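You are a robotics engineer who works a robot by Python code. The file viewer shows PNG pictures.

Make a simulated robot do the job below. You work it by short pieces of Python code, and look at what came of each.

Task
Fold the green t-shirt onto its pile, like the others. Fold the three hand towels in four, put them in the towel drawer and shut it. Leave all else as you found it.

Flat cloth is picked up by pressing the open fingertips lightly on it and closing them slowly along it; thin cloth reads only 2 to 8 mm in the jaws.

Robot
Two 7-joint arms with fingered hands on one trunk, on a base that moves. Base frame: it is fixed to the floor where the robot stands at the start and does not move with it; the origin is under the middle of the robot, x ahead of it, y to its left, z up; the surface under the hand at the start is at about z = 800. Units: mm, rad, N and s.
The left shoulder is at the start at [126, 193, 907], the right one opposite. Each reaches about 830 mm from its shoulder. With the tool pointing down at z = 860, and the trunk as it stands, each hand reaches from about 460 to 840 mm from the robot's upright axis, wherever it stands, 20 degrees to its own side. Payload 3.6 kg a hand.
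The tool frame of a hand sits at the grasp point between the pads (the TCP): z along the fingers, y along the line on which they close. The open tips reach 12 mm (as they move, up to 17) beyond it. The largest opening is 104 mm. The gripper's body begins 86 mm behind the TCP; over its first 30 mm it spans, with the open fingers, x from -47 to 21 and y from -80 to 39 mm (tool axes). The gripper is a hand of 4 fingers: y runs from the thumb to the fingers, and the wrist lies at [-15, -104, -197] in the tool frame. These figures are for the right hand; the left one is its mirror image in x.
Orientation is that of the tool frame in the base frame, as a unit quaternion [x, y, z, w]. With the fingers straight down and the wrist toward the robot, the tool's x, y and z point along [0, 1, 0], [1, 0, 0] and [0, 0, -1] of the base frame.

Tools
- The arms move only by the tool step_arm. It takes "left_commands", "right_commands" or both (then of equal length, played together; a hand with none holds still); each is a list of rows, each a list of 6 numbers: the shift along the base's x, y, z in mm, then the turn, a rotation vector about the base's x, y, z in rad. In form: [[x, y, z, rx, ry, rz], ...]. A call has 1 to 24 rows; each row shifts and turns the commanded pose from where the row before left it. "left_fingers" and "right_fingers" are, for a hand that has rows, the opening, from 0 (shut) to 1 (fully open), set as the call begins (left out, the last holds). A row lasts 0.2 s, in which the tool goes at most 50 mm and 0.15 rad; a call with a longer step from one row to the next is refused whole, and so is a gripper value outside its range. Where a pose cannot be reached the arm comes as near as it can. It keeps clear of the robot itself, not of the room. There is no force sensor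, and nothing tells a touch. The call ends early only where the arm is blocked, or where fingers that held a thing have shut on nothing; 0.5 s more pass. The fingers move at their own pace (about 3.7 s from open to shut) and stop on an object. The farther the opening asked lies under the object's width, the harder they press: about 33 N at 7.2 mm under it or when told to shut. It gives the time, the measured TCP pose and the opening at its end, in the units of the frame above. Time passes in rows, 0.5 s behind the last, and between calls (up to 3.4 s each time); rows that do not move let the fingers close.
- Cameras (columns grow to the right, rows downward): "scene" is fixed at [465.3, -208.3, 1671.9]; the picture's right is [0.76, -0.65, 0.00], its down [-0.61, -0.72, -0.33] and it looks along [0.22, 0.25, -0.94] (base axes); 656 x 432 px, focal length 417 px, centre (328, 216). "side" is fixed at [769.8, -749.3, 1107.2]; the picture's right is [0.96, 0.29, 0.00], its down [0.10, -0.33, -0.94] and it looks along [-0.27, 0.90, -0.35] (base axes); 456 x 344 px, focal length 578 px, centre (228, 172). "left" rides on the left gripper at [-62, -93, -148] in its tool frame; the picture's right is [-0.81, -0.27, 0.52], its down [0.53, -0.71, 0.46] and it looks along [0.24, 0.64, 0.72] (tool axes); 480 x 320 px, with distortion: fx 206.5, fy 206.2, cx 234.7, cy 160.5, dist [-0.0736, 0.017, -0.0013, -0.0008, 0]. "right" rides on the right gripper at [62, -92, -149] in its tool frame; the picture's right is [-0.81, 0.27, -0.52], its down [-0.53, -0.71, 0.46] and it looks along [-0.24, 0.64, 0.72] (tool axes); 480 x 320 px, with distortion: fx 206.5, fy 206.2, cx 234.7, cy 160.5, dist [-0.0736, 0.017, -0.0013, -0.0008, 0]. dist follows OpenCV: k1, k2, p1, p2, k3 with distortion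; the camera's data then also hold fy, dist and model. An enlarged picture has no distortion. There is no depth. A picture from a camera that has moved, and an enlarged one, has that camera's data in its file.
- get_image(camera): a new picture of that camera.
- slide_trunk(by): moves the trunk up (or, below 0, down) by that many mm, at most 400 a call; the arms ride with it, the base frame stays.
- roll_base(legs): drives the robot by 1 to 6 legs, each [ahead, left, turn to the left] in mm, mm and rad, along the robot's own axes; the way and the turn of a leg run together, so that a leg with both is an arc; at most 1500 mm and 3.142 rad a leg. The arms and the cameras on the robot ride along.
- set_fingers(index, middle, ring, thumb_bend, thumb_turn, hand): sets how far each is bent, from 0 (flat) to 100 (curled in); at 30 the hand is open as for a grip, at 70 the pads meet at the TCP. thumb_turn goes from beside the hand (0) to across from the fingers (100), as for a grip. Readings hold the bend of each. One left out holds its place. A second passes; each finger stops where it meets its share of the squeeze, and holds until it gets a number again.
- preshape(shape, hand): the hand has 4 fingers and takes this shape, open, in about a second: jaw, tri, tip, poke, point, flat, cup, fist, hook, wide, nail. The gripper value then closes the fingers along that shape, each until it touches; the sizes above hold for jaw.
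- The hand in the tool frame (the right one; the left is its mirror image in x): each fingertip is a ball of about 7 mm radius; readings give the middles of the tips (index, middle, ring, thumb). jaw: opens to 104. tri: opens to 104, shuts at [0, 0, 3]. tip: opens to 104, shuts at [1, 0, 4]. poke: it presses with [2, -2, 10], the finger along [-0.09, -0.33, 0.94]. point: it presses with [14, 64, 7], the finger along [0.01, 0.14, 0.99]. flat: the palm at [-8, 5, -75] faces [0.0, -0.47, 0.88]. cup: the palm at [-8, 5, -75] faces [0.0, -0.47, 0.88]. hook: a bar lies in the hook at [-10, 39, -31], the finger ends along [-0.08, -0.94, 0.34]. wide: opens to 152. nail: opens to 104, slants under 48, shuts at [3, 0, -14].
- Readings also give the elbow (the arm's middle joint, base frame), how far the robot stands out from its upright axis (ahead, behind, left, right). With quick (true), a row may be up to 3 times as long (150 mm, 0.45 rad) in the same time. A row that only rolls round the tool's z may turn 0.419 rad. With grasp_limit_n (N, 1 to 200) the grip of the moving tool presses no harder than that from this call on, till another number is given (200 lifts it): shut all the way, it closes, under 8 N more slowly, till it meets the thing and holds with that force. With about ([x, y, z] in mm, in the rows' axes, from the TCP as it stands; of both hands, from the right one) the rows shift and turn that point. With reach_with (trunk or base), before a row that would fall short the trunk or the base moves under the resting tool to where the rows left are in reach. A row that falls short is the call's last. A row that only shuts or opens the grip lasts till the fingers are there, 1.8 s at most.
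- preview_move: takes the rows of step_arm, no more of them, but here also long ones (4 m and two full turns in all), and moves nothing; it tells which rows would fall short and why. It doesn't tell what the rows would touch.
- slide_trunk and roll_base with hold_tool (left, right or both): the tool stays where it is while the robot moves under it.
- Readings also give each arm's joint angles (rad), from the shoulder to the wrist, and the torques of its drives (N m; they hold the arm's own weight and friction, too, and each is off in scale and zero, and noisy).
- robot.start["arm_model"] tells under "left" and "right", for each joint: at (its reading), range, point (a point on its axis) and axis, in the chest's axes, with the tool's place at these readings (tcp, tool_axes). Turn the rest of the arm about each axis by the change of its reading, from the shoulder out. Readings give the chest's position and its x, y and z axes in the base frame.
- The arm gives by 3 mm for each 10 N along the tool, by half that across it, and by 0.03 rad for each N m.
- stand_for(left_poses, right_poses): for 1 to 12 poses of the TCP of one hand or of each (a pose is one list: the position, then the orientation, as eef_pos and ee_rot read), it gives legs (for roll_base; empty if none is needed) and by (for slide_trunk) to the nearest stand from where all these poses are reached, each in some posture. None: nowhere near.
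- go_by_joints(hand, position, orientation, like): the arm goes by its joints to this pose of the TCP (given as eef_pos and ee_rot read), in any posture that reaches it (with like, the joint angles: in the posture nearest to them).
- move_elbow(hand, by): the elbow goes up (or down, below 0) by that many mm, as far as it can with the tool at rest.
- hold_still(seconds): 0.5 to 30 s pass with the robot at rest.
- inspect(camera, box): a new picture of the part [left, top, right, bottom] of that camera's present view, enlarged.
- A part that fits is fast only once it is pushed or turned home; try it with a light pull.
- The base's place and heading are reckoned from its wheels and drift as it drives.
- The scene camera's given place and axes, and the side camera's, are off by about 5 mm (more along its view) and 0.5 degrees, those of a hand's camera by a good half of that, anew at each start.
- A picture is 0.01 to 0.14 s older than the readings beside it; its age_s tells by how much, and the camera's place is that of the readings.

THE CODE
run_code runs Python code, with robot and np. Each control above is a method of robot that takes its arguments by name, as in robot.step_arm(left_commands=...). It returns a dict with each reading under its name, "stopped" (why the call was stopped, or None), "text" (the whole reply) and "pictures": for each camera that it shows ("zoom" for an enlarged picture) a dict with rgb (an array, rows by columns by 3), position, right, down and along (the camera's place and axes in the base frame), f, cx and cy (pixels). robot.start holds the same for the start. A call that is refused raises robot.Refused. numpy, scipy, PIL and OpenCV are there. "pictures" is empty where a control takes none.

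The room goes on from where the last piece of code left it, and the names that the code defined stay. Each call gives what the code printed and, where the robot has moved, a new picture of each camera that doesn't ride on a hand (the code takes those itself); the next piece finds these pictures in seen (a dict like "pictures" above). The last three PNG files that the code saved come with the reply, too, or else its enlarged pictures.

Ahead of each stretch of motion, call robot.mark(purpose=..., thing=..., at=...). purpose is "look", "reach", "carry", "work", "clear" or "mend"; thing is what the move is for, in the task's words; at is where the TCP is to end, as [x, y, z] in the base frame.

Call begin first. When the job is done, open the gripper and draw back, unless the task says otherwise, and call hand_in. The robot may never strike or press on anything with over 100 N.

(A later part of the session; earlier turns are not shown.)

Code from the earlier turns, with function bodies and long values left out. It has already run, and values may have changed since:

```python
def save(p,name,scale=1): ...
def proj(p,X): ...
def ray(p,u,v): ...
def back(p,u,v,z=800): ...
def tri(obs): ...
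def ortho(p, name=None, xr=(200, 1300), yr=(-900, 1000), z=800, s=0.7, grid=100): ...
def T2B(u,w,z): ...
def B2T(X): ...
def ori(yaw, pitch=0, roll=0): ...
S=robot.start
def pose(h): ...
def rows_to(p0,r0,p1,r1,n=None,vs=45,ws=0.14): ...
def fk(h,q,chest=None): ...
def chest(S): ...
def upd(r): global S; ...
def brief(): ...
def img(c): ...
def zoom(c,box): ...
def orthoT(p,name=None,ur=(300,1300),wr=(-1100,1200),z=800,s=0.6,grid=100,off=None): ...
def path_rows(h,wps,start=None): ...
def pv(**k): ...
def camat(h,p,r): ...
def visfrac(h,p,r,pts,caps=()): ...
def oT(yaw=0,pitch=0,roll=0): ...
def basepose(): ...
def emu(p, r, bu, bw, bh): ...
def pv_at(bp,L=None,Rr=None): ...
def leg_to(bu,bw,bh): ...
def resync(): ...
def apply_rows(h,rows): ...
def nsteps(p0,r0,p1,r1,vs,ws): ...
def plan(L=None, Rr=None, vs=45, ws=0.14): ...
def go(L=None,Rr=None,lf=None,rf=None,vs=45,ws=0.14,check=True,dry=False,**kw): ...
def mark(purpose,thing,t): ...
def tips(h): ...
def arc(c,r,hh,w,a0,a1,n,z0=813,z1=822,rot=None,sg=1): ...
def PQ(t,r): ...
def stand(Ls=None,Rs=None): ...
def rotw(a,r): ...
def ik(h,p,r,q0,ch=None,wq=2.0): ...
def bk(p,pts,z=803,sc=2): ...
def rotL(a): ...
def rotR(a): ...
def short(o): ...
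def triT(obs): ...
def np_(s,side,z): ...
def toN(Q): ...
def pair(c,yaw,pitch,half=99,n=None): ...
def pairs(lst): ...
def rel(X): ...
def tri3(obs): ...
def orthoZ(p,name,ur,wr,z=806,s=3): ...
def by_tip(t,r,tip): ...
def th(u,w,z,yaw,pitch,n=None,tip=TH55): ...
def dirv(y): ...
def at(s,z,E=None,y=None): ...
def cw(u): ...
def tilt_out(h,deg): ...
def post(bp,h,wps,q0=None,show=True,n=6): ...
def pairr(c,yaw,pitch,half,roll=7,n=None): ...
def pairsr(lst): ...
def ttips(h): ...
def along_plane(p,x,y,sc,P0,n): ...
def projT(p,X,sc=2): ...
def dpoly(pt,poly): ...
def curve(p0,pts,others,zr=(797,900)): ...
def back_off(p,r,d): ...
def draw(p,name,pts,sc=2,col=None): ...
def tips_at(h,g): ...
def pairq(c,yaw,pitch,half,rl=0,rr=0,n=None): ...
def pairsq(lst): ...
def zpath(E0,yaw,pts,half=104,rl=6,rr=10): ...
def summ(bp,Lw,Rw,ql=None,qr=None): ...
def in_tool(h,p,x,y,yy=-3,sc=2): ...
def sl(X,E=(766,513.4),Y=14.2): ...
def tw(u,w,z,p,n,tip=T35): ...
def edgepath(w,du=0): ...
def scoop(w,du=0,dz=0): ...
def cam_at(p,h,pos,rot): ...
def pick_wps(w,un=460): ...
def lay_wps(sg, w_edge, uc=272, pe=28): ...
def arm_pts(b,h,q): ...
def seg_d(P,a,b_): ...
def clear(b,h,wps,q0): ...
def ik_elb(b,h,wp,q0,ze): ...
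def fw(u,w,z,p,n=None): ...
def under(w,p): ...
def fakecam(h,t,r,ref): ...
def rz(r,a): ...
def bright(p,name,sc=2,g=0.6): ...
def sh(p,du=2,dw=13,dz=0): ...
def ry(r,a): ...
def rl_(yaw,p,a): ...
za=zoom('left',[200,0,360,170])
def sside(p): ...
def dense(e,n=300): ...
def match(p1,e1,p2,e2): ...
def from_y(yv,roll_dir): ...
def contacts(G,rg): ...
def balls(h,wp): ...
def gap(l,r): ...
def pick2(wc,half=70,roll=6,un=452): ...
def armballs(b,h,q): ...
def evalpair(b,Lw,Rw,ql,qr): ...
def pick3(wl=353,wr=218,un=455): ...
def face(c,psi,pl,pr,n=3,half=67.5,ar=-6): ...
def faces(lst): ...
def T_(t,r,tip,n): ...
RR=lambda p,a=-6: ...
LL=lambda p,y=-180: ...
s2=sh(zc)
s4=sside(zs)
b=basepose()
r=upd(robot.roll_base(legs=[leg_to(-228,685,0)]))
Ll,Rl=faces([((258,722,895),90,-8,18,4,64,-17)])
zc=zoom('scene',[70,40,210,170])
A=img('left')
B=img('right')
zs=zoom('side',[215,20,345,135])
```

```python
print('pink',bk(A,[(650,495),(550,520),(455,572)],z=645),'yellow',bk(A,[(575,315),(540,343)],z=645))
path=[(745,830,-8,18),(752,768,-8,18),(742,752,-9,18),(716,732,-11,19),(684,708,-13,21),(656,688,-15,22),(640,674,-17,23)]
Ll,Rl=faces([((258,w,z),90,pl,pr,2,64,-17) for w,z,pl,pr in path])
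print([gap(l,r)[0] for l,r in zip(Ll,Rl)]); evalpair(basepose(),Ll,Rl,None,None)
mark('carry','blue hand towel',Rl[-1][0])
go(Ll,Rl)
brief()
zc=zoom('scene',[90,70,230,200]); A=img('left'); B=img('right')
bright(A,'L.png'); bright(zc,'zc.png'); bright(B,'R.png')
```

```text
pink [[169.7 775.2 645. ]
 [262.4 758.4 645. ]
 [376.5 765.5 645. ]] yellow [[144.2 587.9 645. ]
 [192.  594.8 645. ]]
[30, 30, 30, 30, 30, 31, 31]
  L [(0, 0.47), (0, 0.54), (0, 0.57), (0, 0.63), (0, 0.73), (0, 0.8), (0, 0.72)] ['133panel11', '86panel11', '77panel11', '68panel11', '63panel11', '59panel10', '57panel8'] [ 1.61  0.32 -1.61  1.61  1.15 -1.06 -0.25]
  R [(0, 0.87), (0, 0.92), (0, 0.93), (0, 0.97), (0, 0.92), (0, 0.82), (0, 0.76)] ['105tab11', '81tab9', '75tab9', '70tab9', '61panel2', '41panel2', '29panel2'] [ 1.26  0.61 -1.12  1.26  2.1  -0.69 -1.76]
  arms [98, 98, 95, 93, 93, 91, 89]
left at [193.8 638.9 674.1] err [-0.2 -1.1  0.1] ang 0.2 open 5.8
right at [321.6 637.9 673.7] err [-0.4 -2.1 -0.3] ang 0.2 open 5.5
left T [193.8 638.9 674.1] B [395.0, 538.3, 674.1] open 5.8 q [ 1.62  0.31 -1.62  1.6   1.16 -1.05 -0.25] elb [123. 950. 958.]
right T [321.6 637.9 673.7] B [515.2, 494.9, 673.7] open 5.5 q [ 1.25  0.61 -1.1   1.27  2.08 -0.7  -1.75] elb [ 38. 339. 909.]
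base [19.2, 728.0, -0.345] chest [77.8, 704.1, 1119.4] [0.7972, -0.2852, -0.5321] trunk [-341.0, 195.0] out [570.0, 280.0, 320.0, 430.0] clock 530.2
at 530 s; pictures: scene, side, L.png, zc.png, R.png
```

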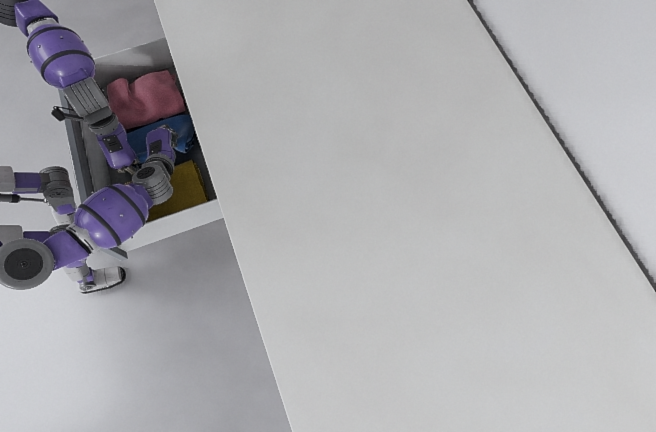

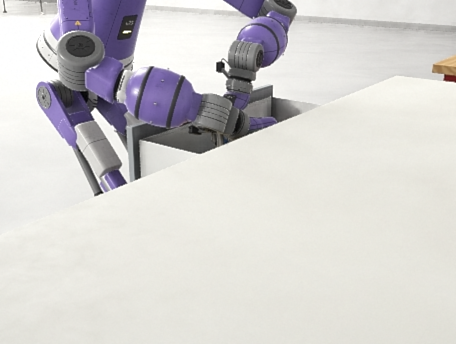

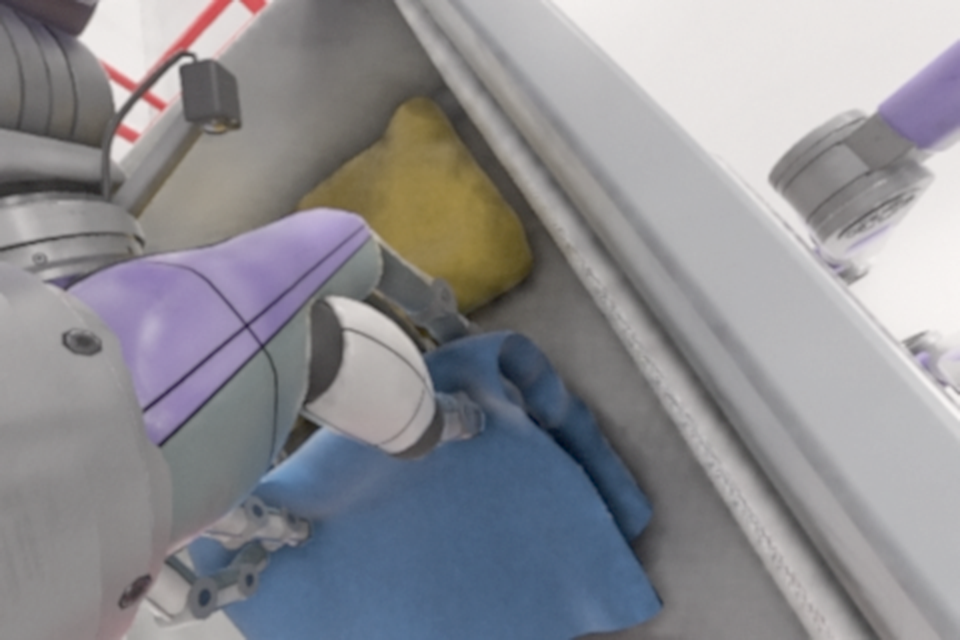

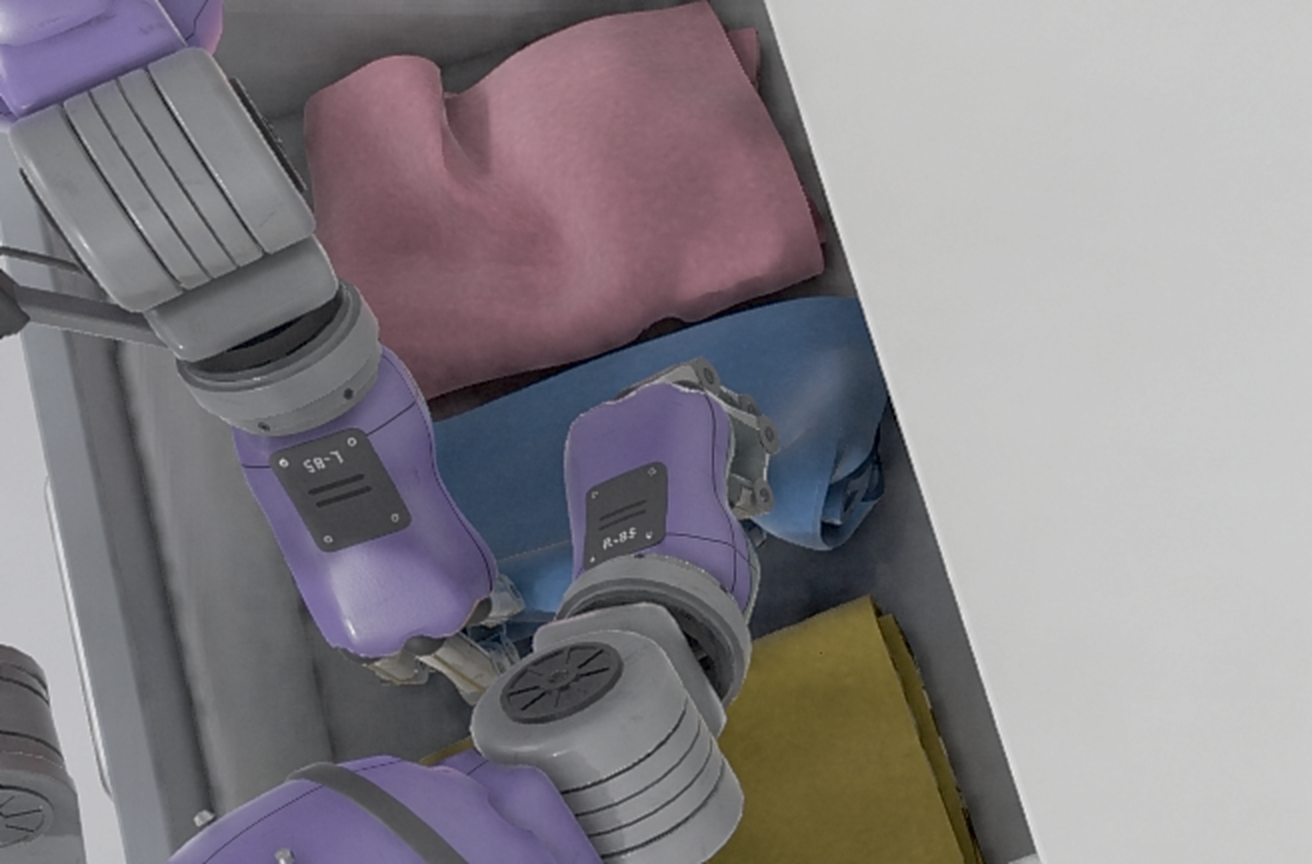

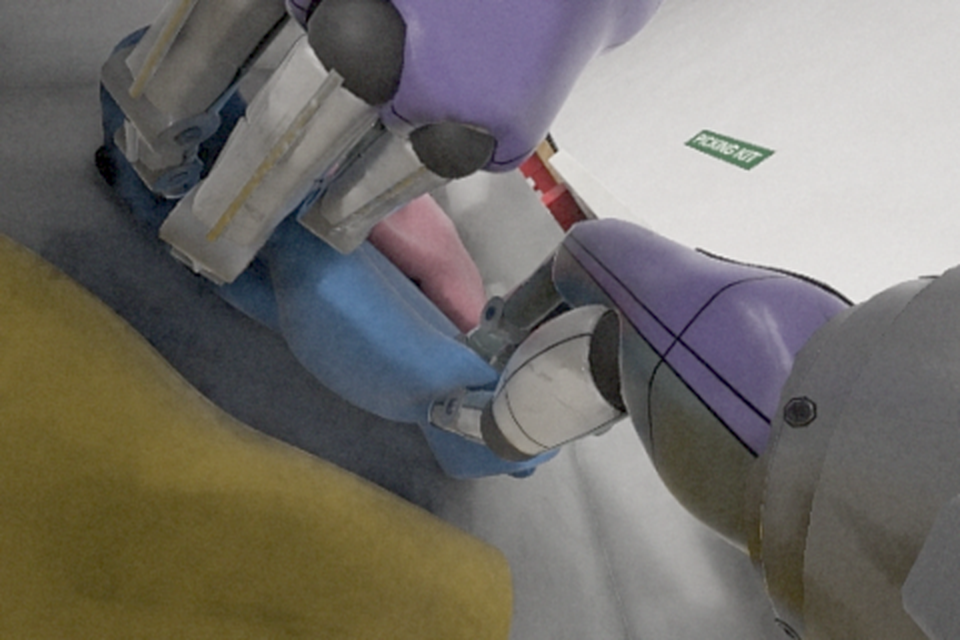

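```python
Ll,Rl=faces([((258,632,666),90,-17,23,2,64,-17)])
go(Ll,Rl)
Ll,Rl=faces([((258,634,668),90,-17,23,6,64,-17),((258,618,684),90,-17,22,3,64,-17),((258,596,712),90,-15,18,3,65,-15),((258,600,790),90,-10,12,3,70,-10)])
evalpair(basepose(),Ll,Rl,None,None)
mark('clear','blue hand towel',Rl[-1][0])
go(Ll,Rl,lf=0.5,rf=0.5)
zc=zoom('scene',[90,70,230,200]); A=img('left'); B=img('right')
bright(A,'L.png'); bright(zc,'zc.png'); bright(B,'R.png')
```

```text
left at [194.1 630.2 665.8] err [ 0.1 -1.8 -0.2] ang 0.2 open 5.8
right at [321.7 630.4 665.7] err [-0.3 -1.6 -0.3] ang 0.3 open 5.5
  L [(0, 0.7), (0, 0.66), (0, 0.63), (0, 0.72)] ['51panel8', '58panel10', '63panel11', '98panel11'] [ 1.75  0.32 -1.47  1.79  1.27 -1.15 -0.13]
  R [(0, 0.75), (0, 0.76), (0, 0.83), (0, 0.95)] ['25panel2', '39panel3', '62tab10', '78tab11'] [ 1.62  0.78 -1.27  1.5   1.92 -0.88 -1.22]
  arms [89, 86, 85, 96]
left at [187.7 599.  789.7] err [-0.3 -1.  -0.3] ang 0.2 open 53.0
right at [327.5 597.9 789. ] err [-0.5 -2.1 -1. ] ang 0.3 open 53.0
at 535 s; pictures: scene, side, L.png, zc.png, R.png
```

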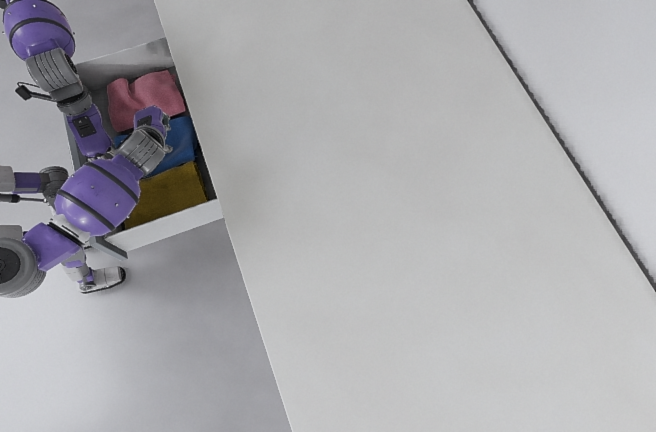

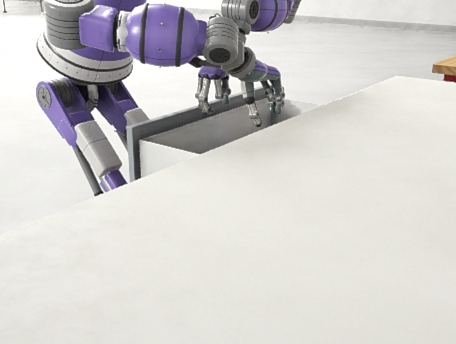

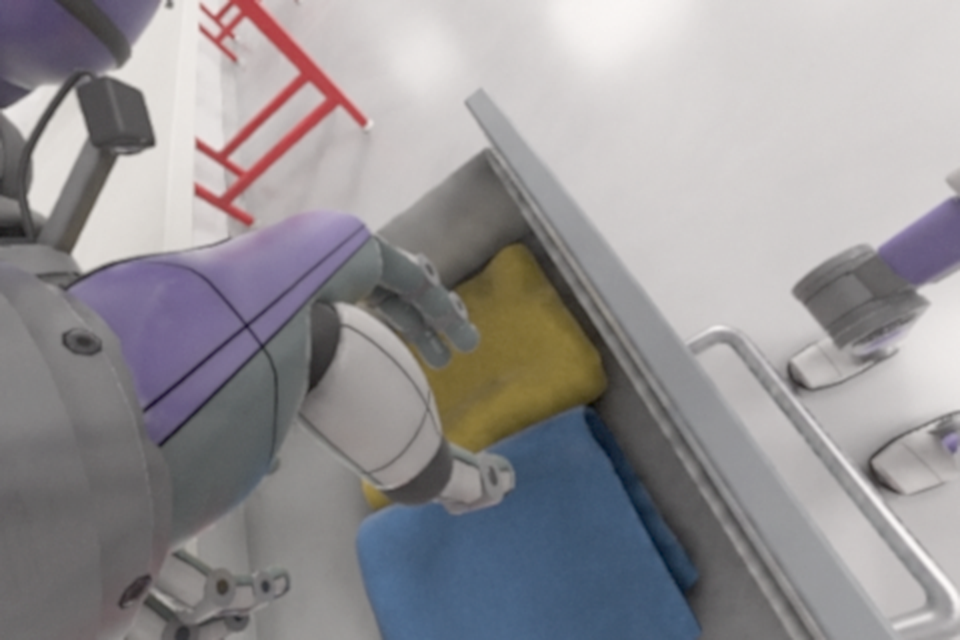

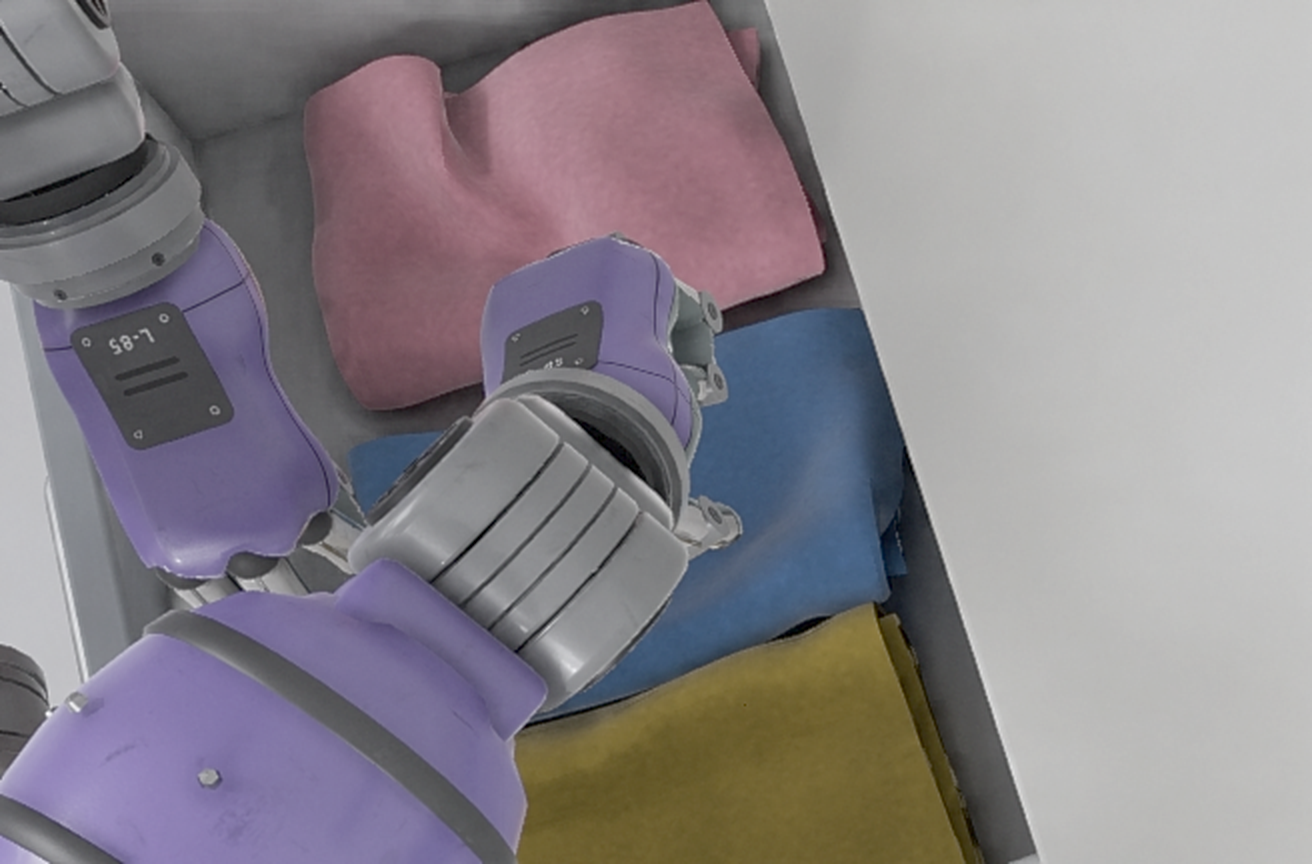

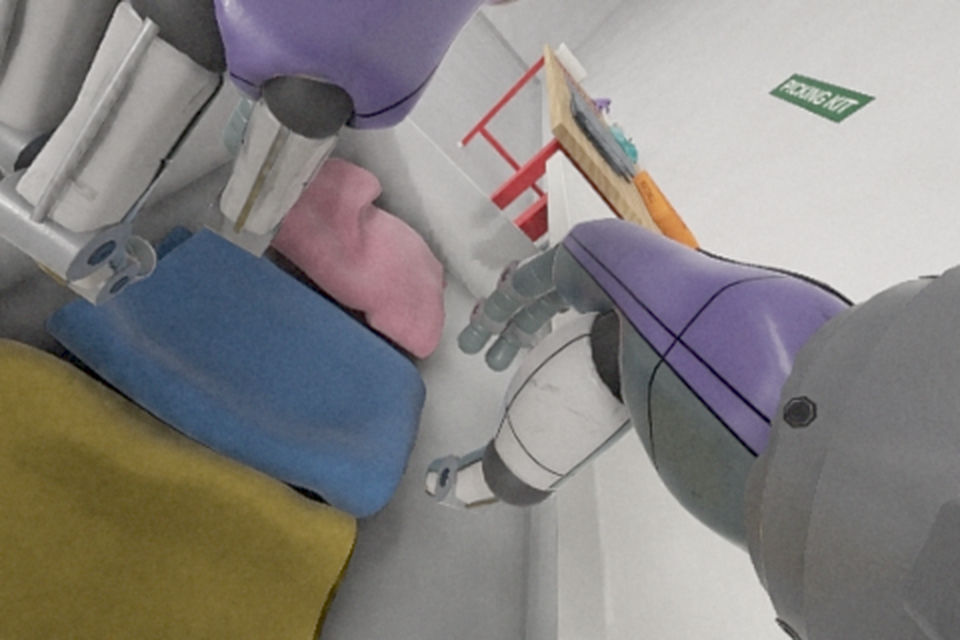

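```python
Rw=[((270,520,850),ry(oT(60,15),0),4),((130,560,850),oT(25,22),4),((55,620,815),oT(5,28),3)]
Lw=[((200,700,860),oT(-85,-5),4),((240,850,920),oT(-72,0),4),((270,950,940),oT(-62,0),3)]
evalpair(basepose(),Lw,Rw,None,None); print([gap(l,r)[0] for l,r in zip(Lw,Rw)])
mark('reach','towel drawer',Rw[-1][0])
go(Lw,Rw,rf=0.0)
brief()
zc=zoom('scene',[80,45,240,235]); A=img('left'); za=zoom('left',[220,110,460,310]); B=img('right')
bright(za,'L.png'); bright(zc,'zc.png'); bright(B,'R.png')
```

```text
L [(0, 0.48), (0, 0.51), (0, 0.69)] ['158panel11', '222panel11', '237tab11'] [ 1.81  1.26 -1.09  1.83  1.85 -1.21 -0.57]
  R [(0, 0.55), (56, 0.0), (51, 0.0)] ['157rw11', '111panel11', '131panel0'] [ 0.94  0.6  -1.91  2.51 -1.13 -1.94  1.38]
  arms [253, 427, 469]
[93, 241, 351]
Traceback (most recent call last):
  File "code250", line 5, in <module>
    go(Lw,Rw,rf=0.0)
    ~~^^^^^^^^^^^^^^
  File "code16", line 40, in go
    if not all('every' in x for x in o): raise RuntimeError('not in reach: '+str(o))
                                         ^^^^^^^^^^^^^^^^^^^^^^^^^^^^^^^^^^^^^^^^^^^
RuntimeError: not in reach: ['right hand would fall short: row 8, 9, 10, 11, 12 (row 8: joint 4 at its end (1 is at the shoulder); short by 26.0 mm and 0.105 rad; the last pose is in reach with the trunk moved by 100.0 mm; with reach_with the robot looks for a place from which the rows are in reach)']
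at 535 s; pictures: scene, side
```

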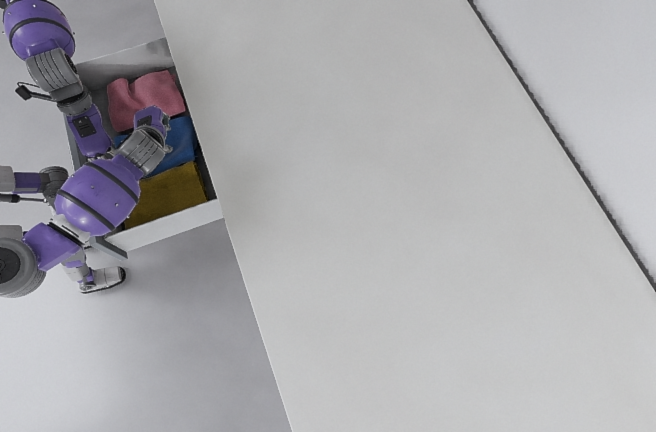

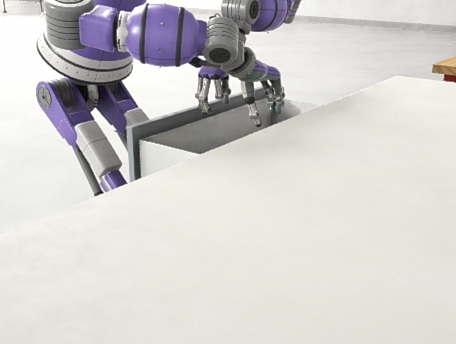

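```python
Rw=[((290,530,850),ry(oT(68,12),0),4),((235,470,870),oT(45,15),4),((190,440,860),oT(32,20),3)]
evalpair(basepose(),Lw,Rw,None,None)
mark('clear','blue hand towel',Rw[-1][0])
go(Lw,Rw,rf=0.0)
brief()
zc=zoom('scene',[80,45,240,235]); A=img('left'); za=zoom('left',[220,110,460,310]); B=img('right')
bright(za,'L.png'); bright(zc,'zc.png'); bright(B,'R.png')
```

```text
L [(0, 0.48), (0, 0.51), (0, 0.69)] ['158panel11', '222panel11', '237tab11'] [ 1.81  1.26 -1.09  1.83  1.85 -1.21 -0.57]
  R [(0, 0.71), (0, 0.32), (0, 0.12)] ['152tab11', '151panel11', '118panel11'] [ 1.66  1.72 -1.56  2.39  0.73 -0.26  0.62]
  arms [245, 459, 593]
left at [270.  947.9 939.9] err [-0.  -2.1 -0.1] ang 0.3 open 52.8
right at [189.8 437.8 859.2] err [-0.2 -2.2 -0.8] ang 0.2 open 0.0
left T [270.  947.9 939.9] B [569.5, 804.4, 939.9] open 52.8 q [ 1.8   1.26 -1.08  1.83  1.85 -1.2  -0.56] elb [ -23. 1171. 1083.]
right T [189.8 437.8 859.2] B [324.4, 349.9, 859.2] open 0.0 q [ 1.59  1.73 -1.5   2.39  0.72 -0.24  0.64] elb [-162.  185. 1121.]
base [19.2, 727.9, -0.345] chest [77.8, 703.8, 1119.6] [0.7973, -0.2851, -0.532] trunk [-341.0, 195.0] out [550.0, 280.0, 550.0, 570.0] clock 538.3
at 538 s; pictures: scene, side, L.png, zc.png, R.png
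```

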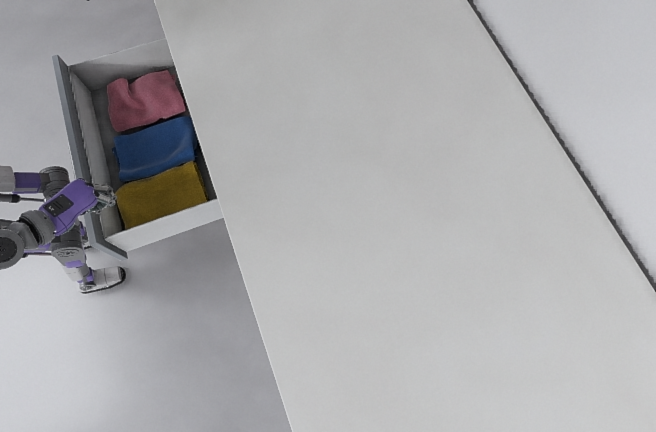

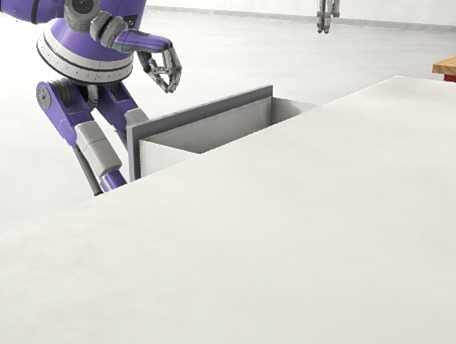

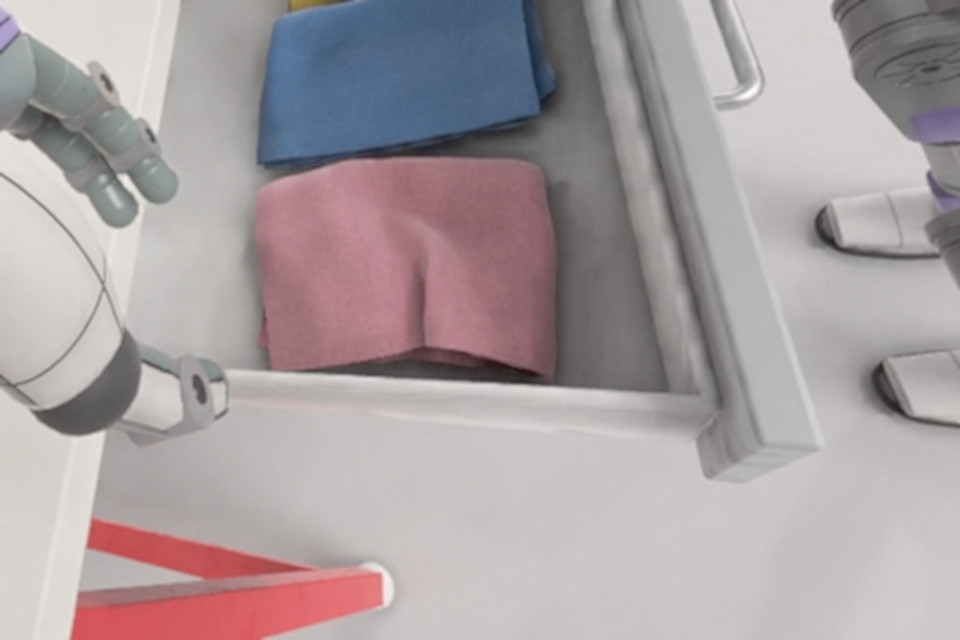

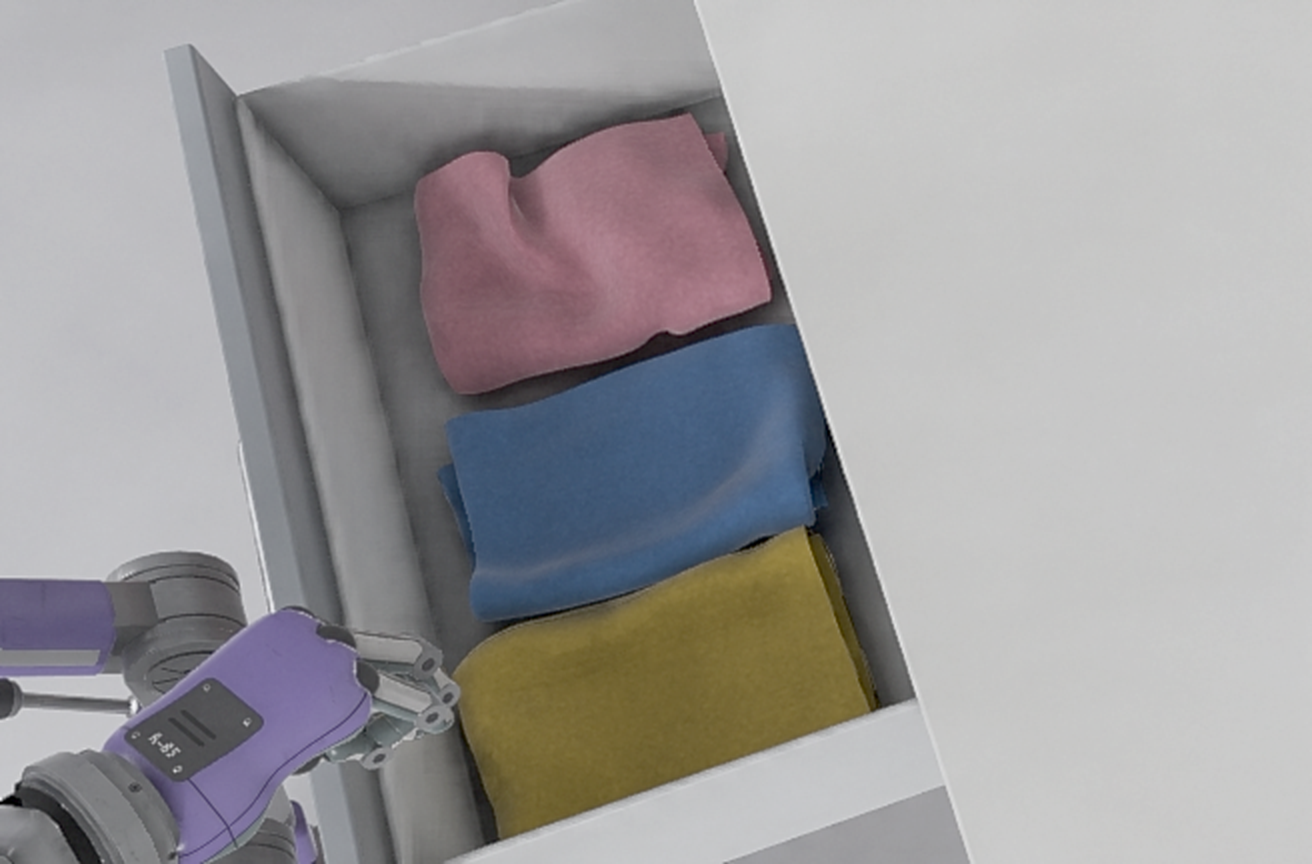

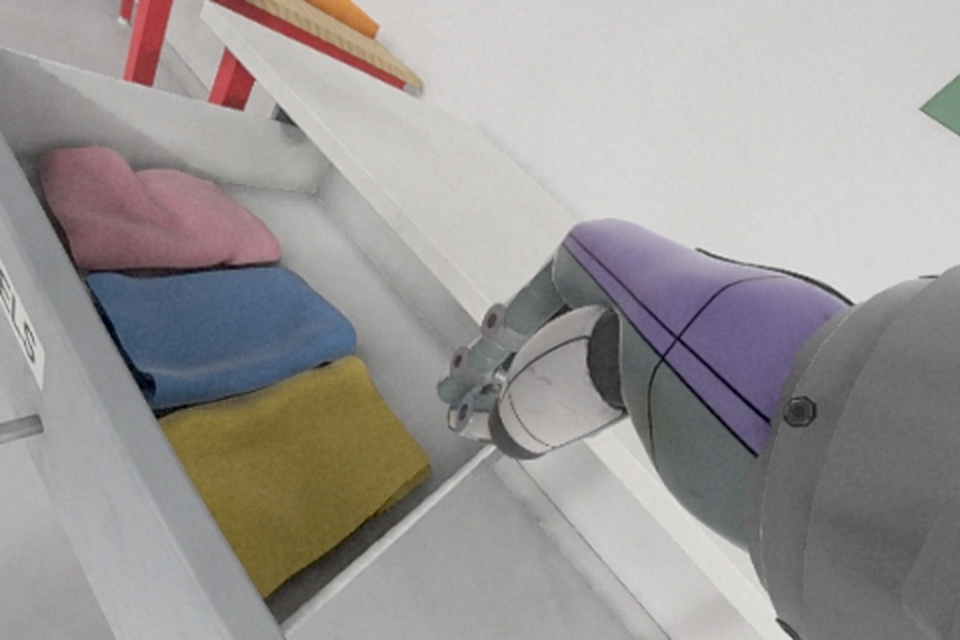

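```python
zc2=zoom('scene',[95,55,200,140]); za2=zoom('left',[270,150,380,240]); bright(zc2,'zc2.png'); bright(za2,'za2.png')
s2=sh(zc)
print('c1',triT([(s2,690,113),(za,272,370)]),'c-low',triT([(s2,724,133),(za,260,345)]),'idx',triT([(s2,418,185),(za,552,378)]))
P=match(s2,[(418,185),(445,165),(475,153),(500,154),(510,168),(520,178),(550,158),(590,135),(640,121),(690,113)],za,[(552,378),(510,364),(470,353),(440,347),(426,347),(400,355),(360,362),(310,368),(272,370)])
print('blue',bk(s2,[(448,420),(440,468),(478,618),(815,520),(828,505),(795,325)],z=645),bk(za,[(258,163),(540,113),(556,85)],z=642))
```

```text
c1 (array([362.9, 919.9, 640.7]), array([0.1, 0.1])) c-low (array([378.1, 900.7, 634.7]), array([1.2, 1.2])) idx (array([184.7, 919.1, 649.8]), array([2.9, 2.9]))
(418, 185) [188.5 916.7 653.2] 0.1
(445, 165) [212.  912.  667.8] 0.1
(475, 153) [233.5 908.3 674.2] 0.1
(500, 154) [246.8 906.4 669.2] 0.0
(510, 168) [247.6 903.8 658.1] 0.0
(520, 178) [249.6 901.9 649.3] 0.0
(550, 158) [271.3 908.8 650.8] 0.2
(590, 135) [299.9 915.  653. ] 0.1
(640, 121) [331.8 918.7 648. ] 0.1
(690, 113) [362.9 919.9 640.7] 0.1
blue [[169.1 745.6 645. ]
 [157.8 714.3 645. ]
 [158.6 606.6 645. ]
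 [361.6 597.1 645. ]
 [371.6 604.1 645. ]
 [385.8 734.1 645. ]] [[387.8 739.1 642. ]
 [165.6 730.7 642. ]
 [152.9 708.9 642. ]]
at 538 s; pictures: zc2.png, za2.png
```

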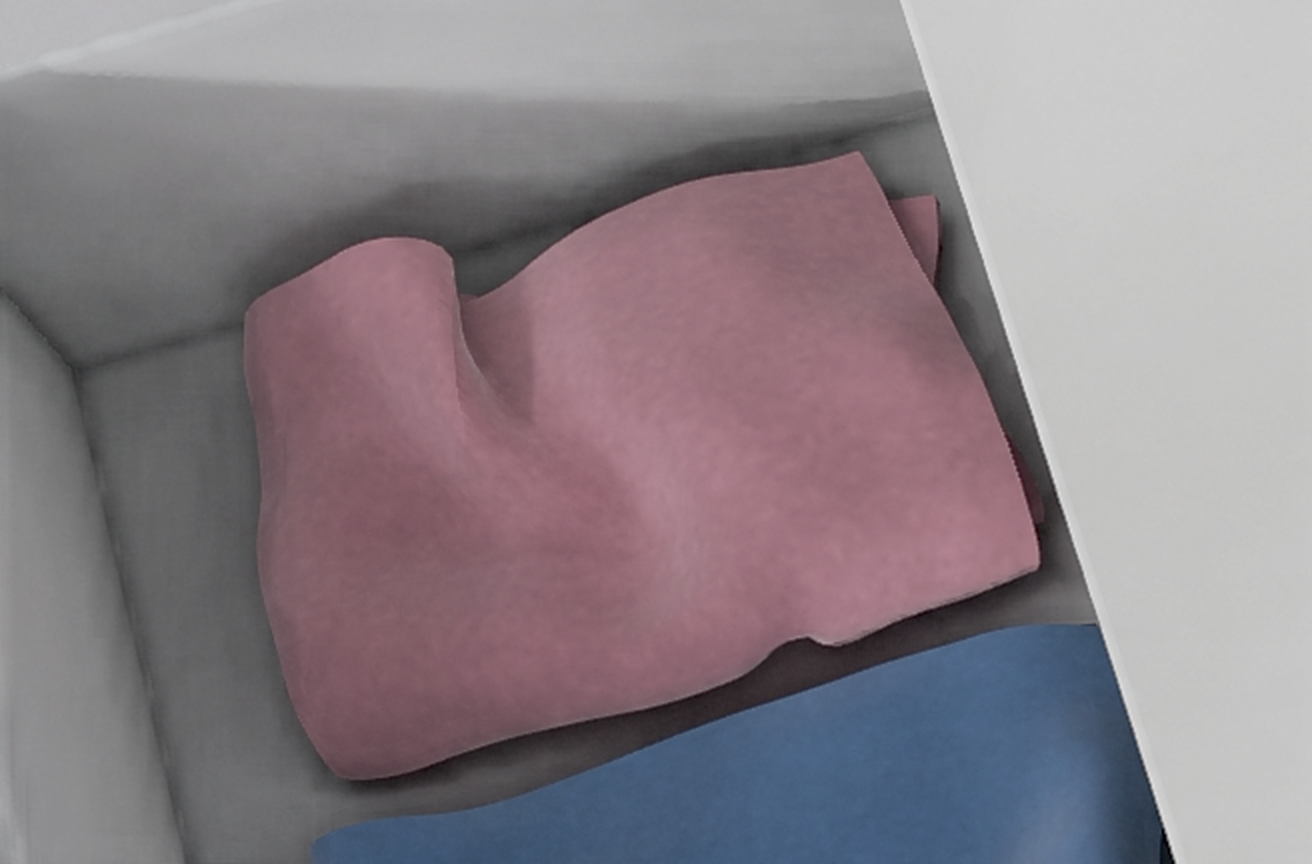

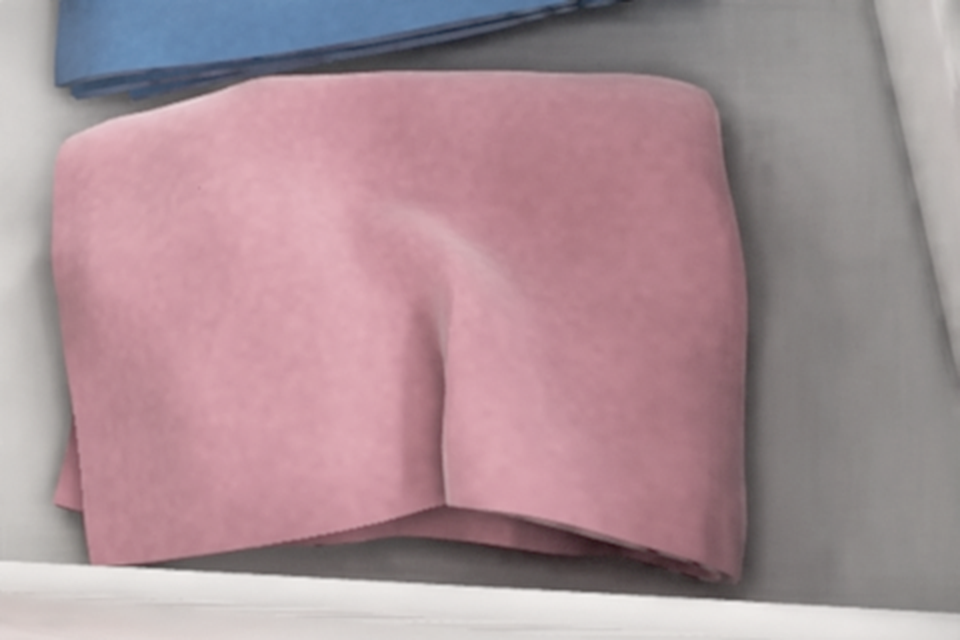

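```python
s2=sh(zc)
print('panel top',bk(s2,[(166,52),(190,45),(262,560),(290,560)],z=764),bk(za,[(820,447),(760,447),(680,0),(640,0)],z=764),'bar',bk(za,[(755,85),(725,0)],z=672))
for bu in (-300,-315,-340):
    b=(bu,692,0); d=bu-basepose()[0]
    Rw=[((190+d,440,860),oT(32,20)),((60,500,820),oT(15,35)),((52,560,740),oT(3,48)),((62,568,708),oT(0,52)),((230,568,708),oT(0,55)),((400,568,708),oT(0,57))]
    print(bu); post(b,'right',Rw); print(clear(b,'right',Rw[:4],None)[0])
    print(pv_at(b,None,[(T2B(*p),r) for p,r in Rw]))
print(ttips('right'))
```

```text
panel top [[103.9 960.5 764. ]
 [117.9 960.5 764. ]
 [ 99.7 607.7 764. ]
 [113.5 602.3 764. ]] [[100.5 959.2 764. ]
 [116.7 960.9 764. ]
 [ 99.  750.  764. ]
 [114.4 744.5 764. ]] bar [[ 58.3 751.6 672. ]
 [ 57.6 686.2 672. ]]
-300
   r [114. 440. 860.] res 0.0 q [ 1.6   1.73 -1.51  2.4   0.69 -0.26  0.66] marg 0.12 elbz 1120
   r [ 60 500 820] res 18.3 q [ 1.78  1.44 -2.4   2.51 -1.09 -1.07  2.06] marg 0.00 elbz 1067
   r [ 52 560 740] res 9.5 q [ 1.3   0.79 -2.23  2.21 -1.14 -1.84  1.97] marg 0.17 elbz 923
   r [ 62 568 708] res 0.0 q [ 1.22  0.68 -2.18  2.01 -1.15 -1.9   2.04] marg 0.11 elbz 895
   r [230 568 708] res 0.0 q [ 1.43  0.62 -2.02  1.7  -0.91 -1.55  2.22] marg 0.46 elbz 925
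   r [400 568 708] res 0.0 q [ 1.54  0.35 -1.94  1.01 -0.84 -1.14  2.48] marg 0.52 elbz 930
['126panel11', '126panel11', '105panel10', '92panel10']
['right hand would fall short: row 2, 3 (row 2: joint 4 at its end (1 is at the shoulder); short by 59.0 mm and 0.262 rad; another posture of the arm reaches the last pose; with reach_with the robot looks for a place from which the rows are in reach)']
-315
   r [ 99. 440. 860.] res 0.0 q [ 1.6   1.73 -1.51  2.4   0.69 -0.26  0.66] marg 0.12 elbz 1120
   r [ 60 500 820] res 13.6 q [ 1.75  1.43 -2.3   2.51 -1.   -1.04  2.01] marg 0.00 elbz 1066
   r [ 52 560 740] res 5.2 q [ 1.3   0.81 -2.18  2.2  -1.12 -1.79  1.98] marg 0.22 elbz 926
   r [ 62 568 708] res 0.0 q [ 1.23  0.69 -2.14  2.   -1.13 -1.85  2.05] marg 0.16 elbz 898
   r [230 568 708] res 0.0 q [ 1.43  0.61 -1.98  1.66 -0.91 -1.5   2.22] marg 0.50 elbz 925
   r [400 568 708] res 0.0 q [ 1.53  0.32 -1.91  0.91 -0.86 -1.08  2.51] marg 0.49 elbz 927
['132panel11', '126panel11', '105panel10', '92panel10']
['right hand would fall short: row 2, 3 (row 2: joint 4 at its end (1 is at the shoulder); short by 49.0 mm and 0.244 rad; another posture of the arm reaches the last pose; with reach_with the robot looks for a place from which the rows are in reach)']
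-340
   r [ 74. 440. 860.] res 0.0 q [ 1.6   1.73 -1.51  2.4   0.69 -0.26  0.66] marg 0.12 elbz 1120
   r [ 60 500 820] res 4.3 q [ 1.69  1.41 -2.12  2.51 -0.83 -1.    1.92] marg 0.00 elbz 1063
   r [ 52 560 740] res 0.0 q [ 1.29  0.84 -2.08  2.18 -1.08 -1.69  1.98] marg 0.32 elbz 929
   r [ 62 568 708] res 0.0 q [ 1.22  0.72 -2.04  1.97 -1.11 -1.75  2.05] marg 0.26 elbz 900
   r [230 568 708] res 0.0 q [ 1.41  0.6  -1.9   1.58 -0.91 -1.41  2.22] marg 0.59 elbz 921
   r [400 568 708] res 0.0 q [ 1.51  0.23 -1.86  0.71 -0.92 -0.98  2.59] marg 0.41 elbz 921
['145panel11', '126panel11', '105panel10', '92panel10']
['right hand would fall short: row 2 (row 2: joint 4 at its end (1 is at the shoulder); short by 32.0 mm and 0.175 rad; another posture of the arm reaches the last pose; with reach_with the robot looks for a place from which the rows are in reach)']
[[  9.2   3.4   4.4]
 [-10.2   3.    4.5]
 [-25.2  -6.4 -61.9]
 [  0.3  -4.5   2. ]]
at 538 s; pictures: scene, side
```

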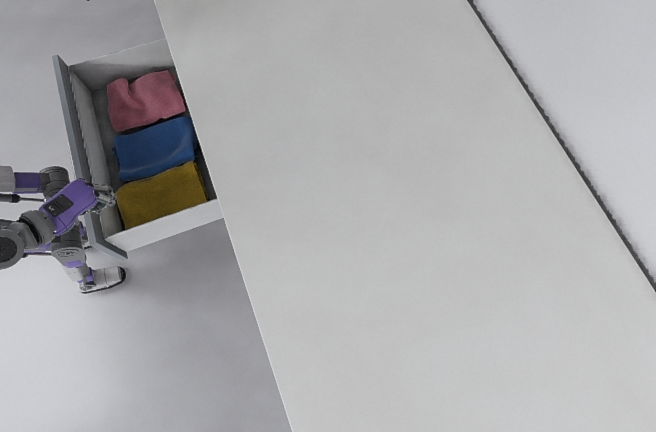

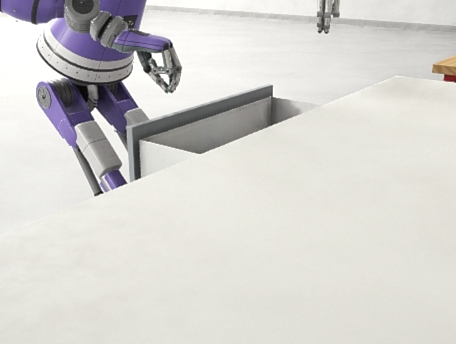

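```python
b=(-360,692,0); d=b[0]-basepose()[0]
Rw=[((190+d,440,860),oT(32,20)),((58,490,795),oT(18,33)),((58,555,730),oT(4,47)),((66,568,708),oT(0,52)),((230,568,708),oT(0,55)),((402,568,708),oT(0,57))]
post(b,'right',Rw); o=pv_at(b,None,[(T2B(*p),r) for p,r in Rw]); print(o)
if all('every' in x for x in o):
    mark('reach','towel drawer',Rw[3][0])
    r=upd(robot.roll_base(legs=[leg_to(b[0],b[1],basepose()[2])])); resync(); print(r['stopped'],basepose())
    go(None,[w+(n,) for w,n in zip(Rw[1:4],(3,3,2))])
    brief(); print(tips('right').round())
    B=img('right'); bright(B,'R.png',2,0.8); A=img('left'); bright(A,'L.png',2,0.8)
```

```text
r [ 54. 440. 860.] res 0.0 q [ 1.6   1.73 -1.51  2.4   0.69 -0.26  0.66] marg 0.12 elbz 1120
   r [ 58 490 795] res 0.1 q [ 1.64  1.41 -2.03  2.41 -0.8  -0.86  1.95] marg 0.11 elbz 1061
   r [ 58 555 730] res 0.0 q [ 1.28  0.87 -1.99  2.12 -1.04 -1.56  2.01] marg 0.39 elbz 934
   r [ 66 568 708] res 0.0 q [ 1.21  0.73 -1.96  1.94 -1.09 -1.67  2.05] marg 0.34 elbz 902
   r [230 568 708] res 0.0 q [ 1.39  0.59 -1.84  1.52 -0.92 -1.34  2.22] marg 0.67 elbz 918
   r [402 568 708] res 0.1 q [ 1.49  0.1  -1.85  0.41 -1.01 -0.86  2.74] marg 0.26 elbz 915
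['every row is in reach']
None (np.float64(-359.3418312112051), np.float64(688.6397449623263), np.float64(-0.2524523729872392))
right at [ 66.4 567.3 707.2] err [ 0.4 -0.7 -0.8] ang 0.2 open 0.0
left T [134.6 947.4 940. ] B [441.6, 848.9, 940.0] open 52.8 q [ 1.8   1.26 -1.08  1.83  1.85 -1.21 -0.56] elb [-158. 1170. 1083.]
right T [ 66.4 567.3 707.2] B [251.1, 513.0, 707.2] open 0.0 q [ 1.25  0.71 -2.02  1.94 -1.06 -1.69  2.07] elb [-129.  312.  906.]
base [-110.6, 769.1, -0.343] chest [-50.3, 748.6, 1119.6] [0.7971, -0.2859, -0.5318] trunk [-341.0, 195.0] out [550.0, 280.0, 550.0, 450.0] clock 542.7
[[ 72. 577. 707.]
 [ 71. 558. 708.]
 [ 15. 542. 741.]
 [ 65. 568. 702.]]
at 543 s; pictures: scene, side, R.png, L.png
```

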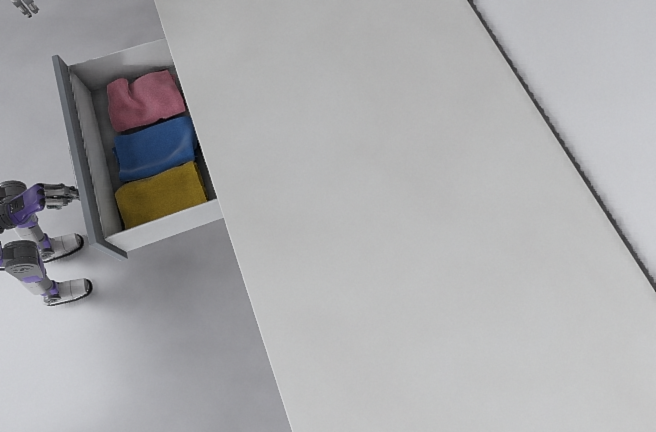

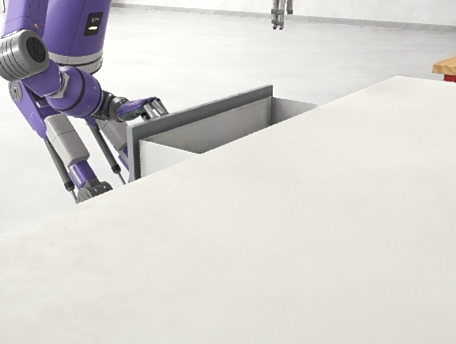

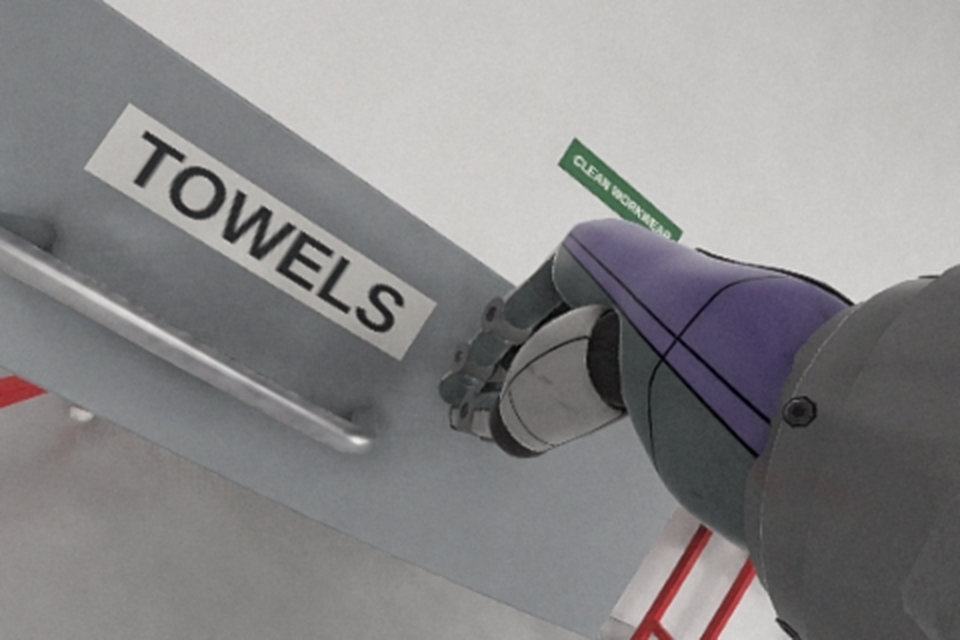

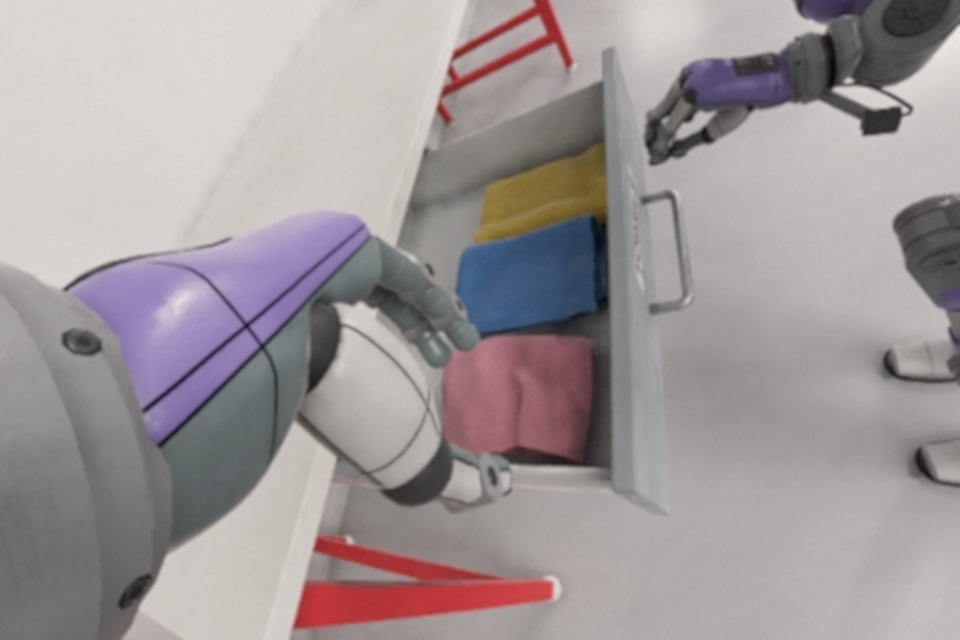

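```python
mark('work','towel drawer',(398,568,708))
go(None,[((96,568,708),oT(0,52),3),((130,568,708),oT(0,53),2),((345,568,708),oT(0,57),8),((372,568,708),oT(0,57),2),((382,568,708),oT(0,57),2)])
brief(); print(tips('right').round()); print([ (k,v) for k,v in S.items() if 'torque' in k and 'right' in k])
B=img('right'); bright(B,'R.png',2,0.8); A=img('left'); bright(A,'L.png',2,0.8)
```

```text
right at [382.  567.4 708.1] err [ 0.  -0.6  0.1] ang 0.2 open 0.0
left T [134.5 947.6 940.1] B [441.6, 849.1, 940.1] open 52.8 q [ 1.8   1.26 -1.08  1.83  1.85 -1.21 -0.56] elb [-158. 1170. 1083.]
right T [382.  567.4 708.1] B [548.8, 408.3, 708.1] open 0.0 q [ 1.5   0.22 -1.84  0.68 -0.95 -0.96  2.6 ] elb [-34. 455. 920.]
base [-110.6, 769.1, -0.343] chest [-50.3, 748.8, 1119.6] [0.7971, -0.2859, -0.5318] trunk [-341.0, 195.0] out [760.0, 280.0, 550.0, 300.0] clock 546.5
[[386. 577. 708.]
 [386. 559. 708.]
 [328. 542. 737.]
 [380. 568. 702.]]
[('right_joint torques', [17.62, 0.19, 4.46, -2.1, -0.41, -1.04, 0.0])]
at 547 s; pictures: scene, side, R.png, L.png
```

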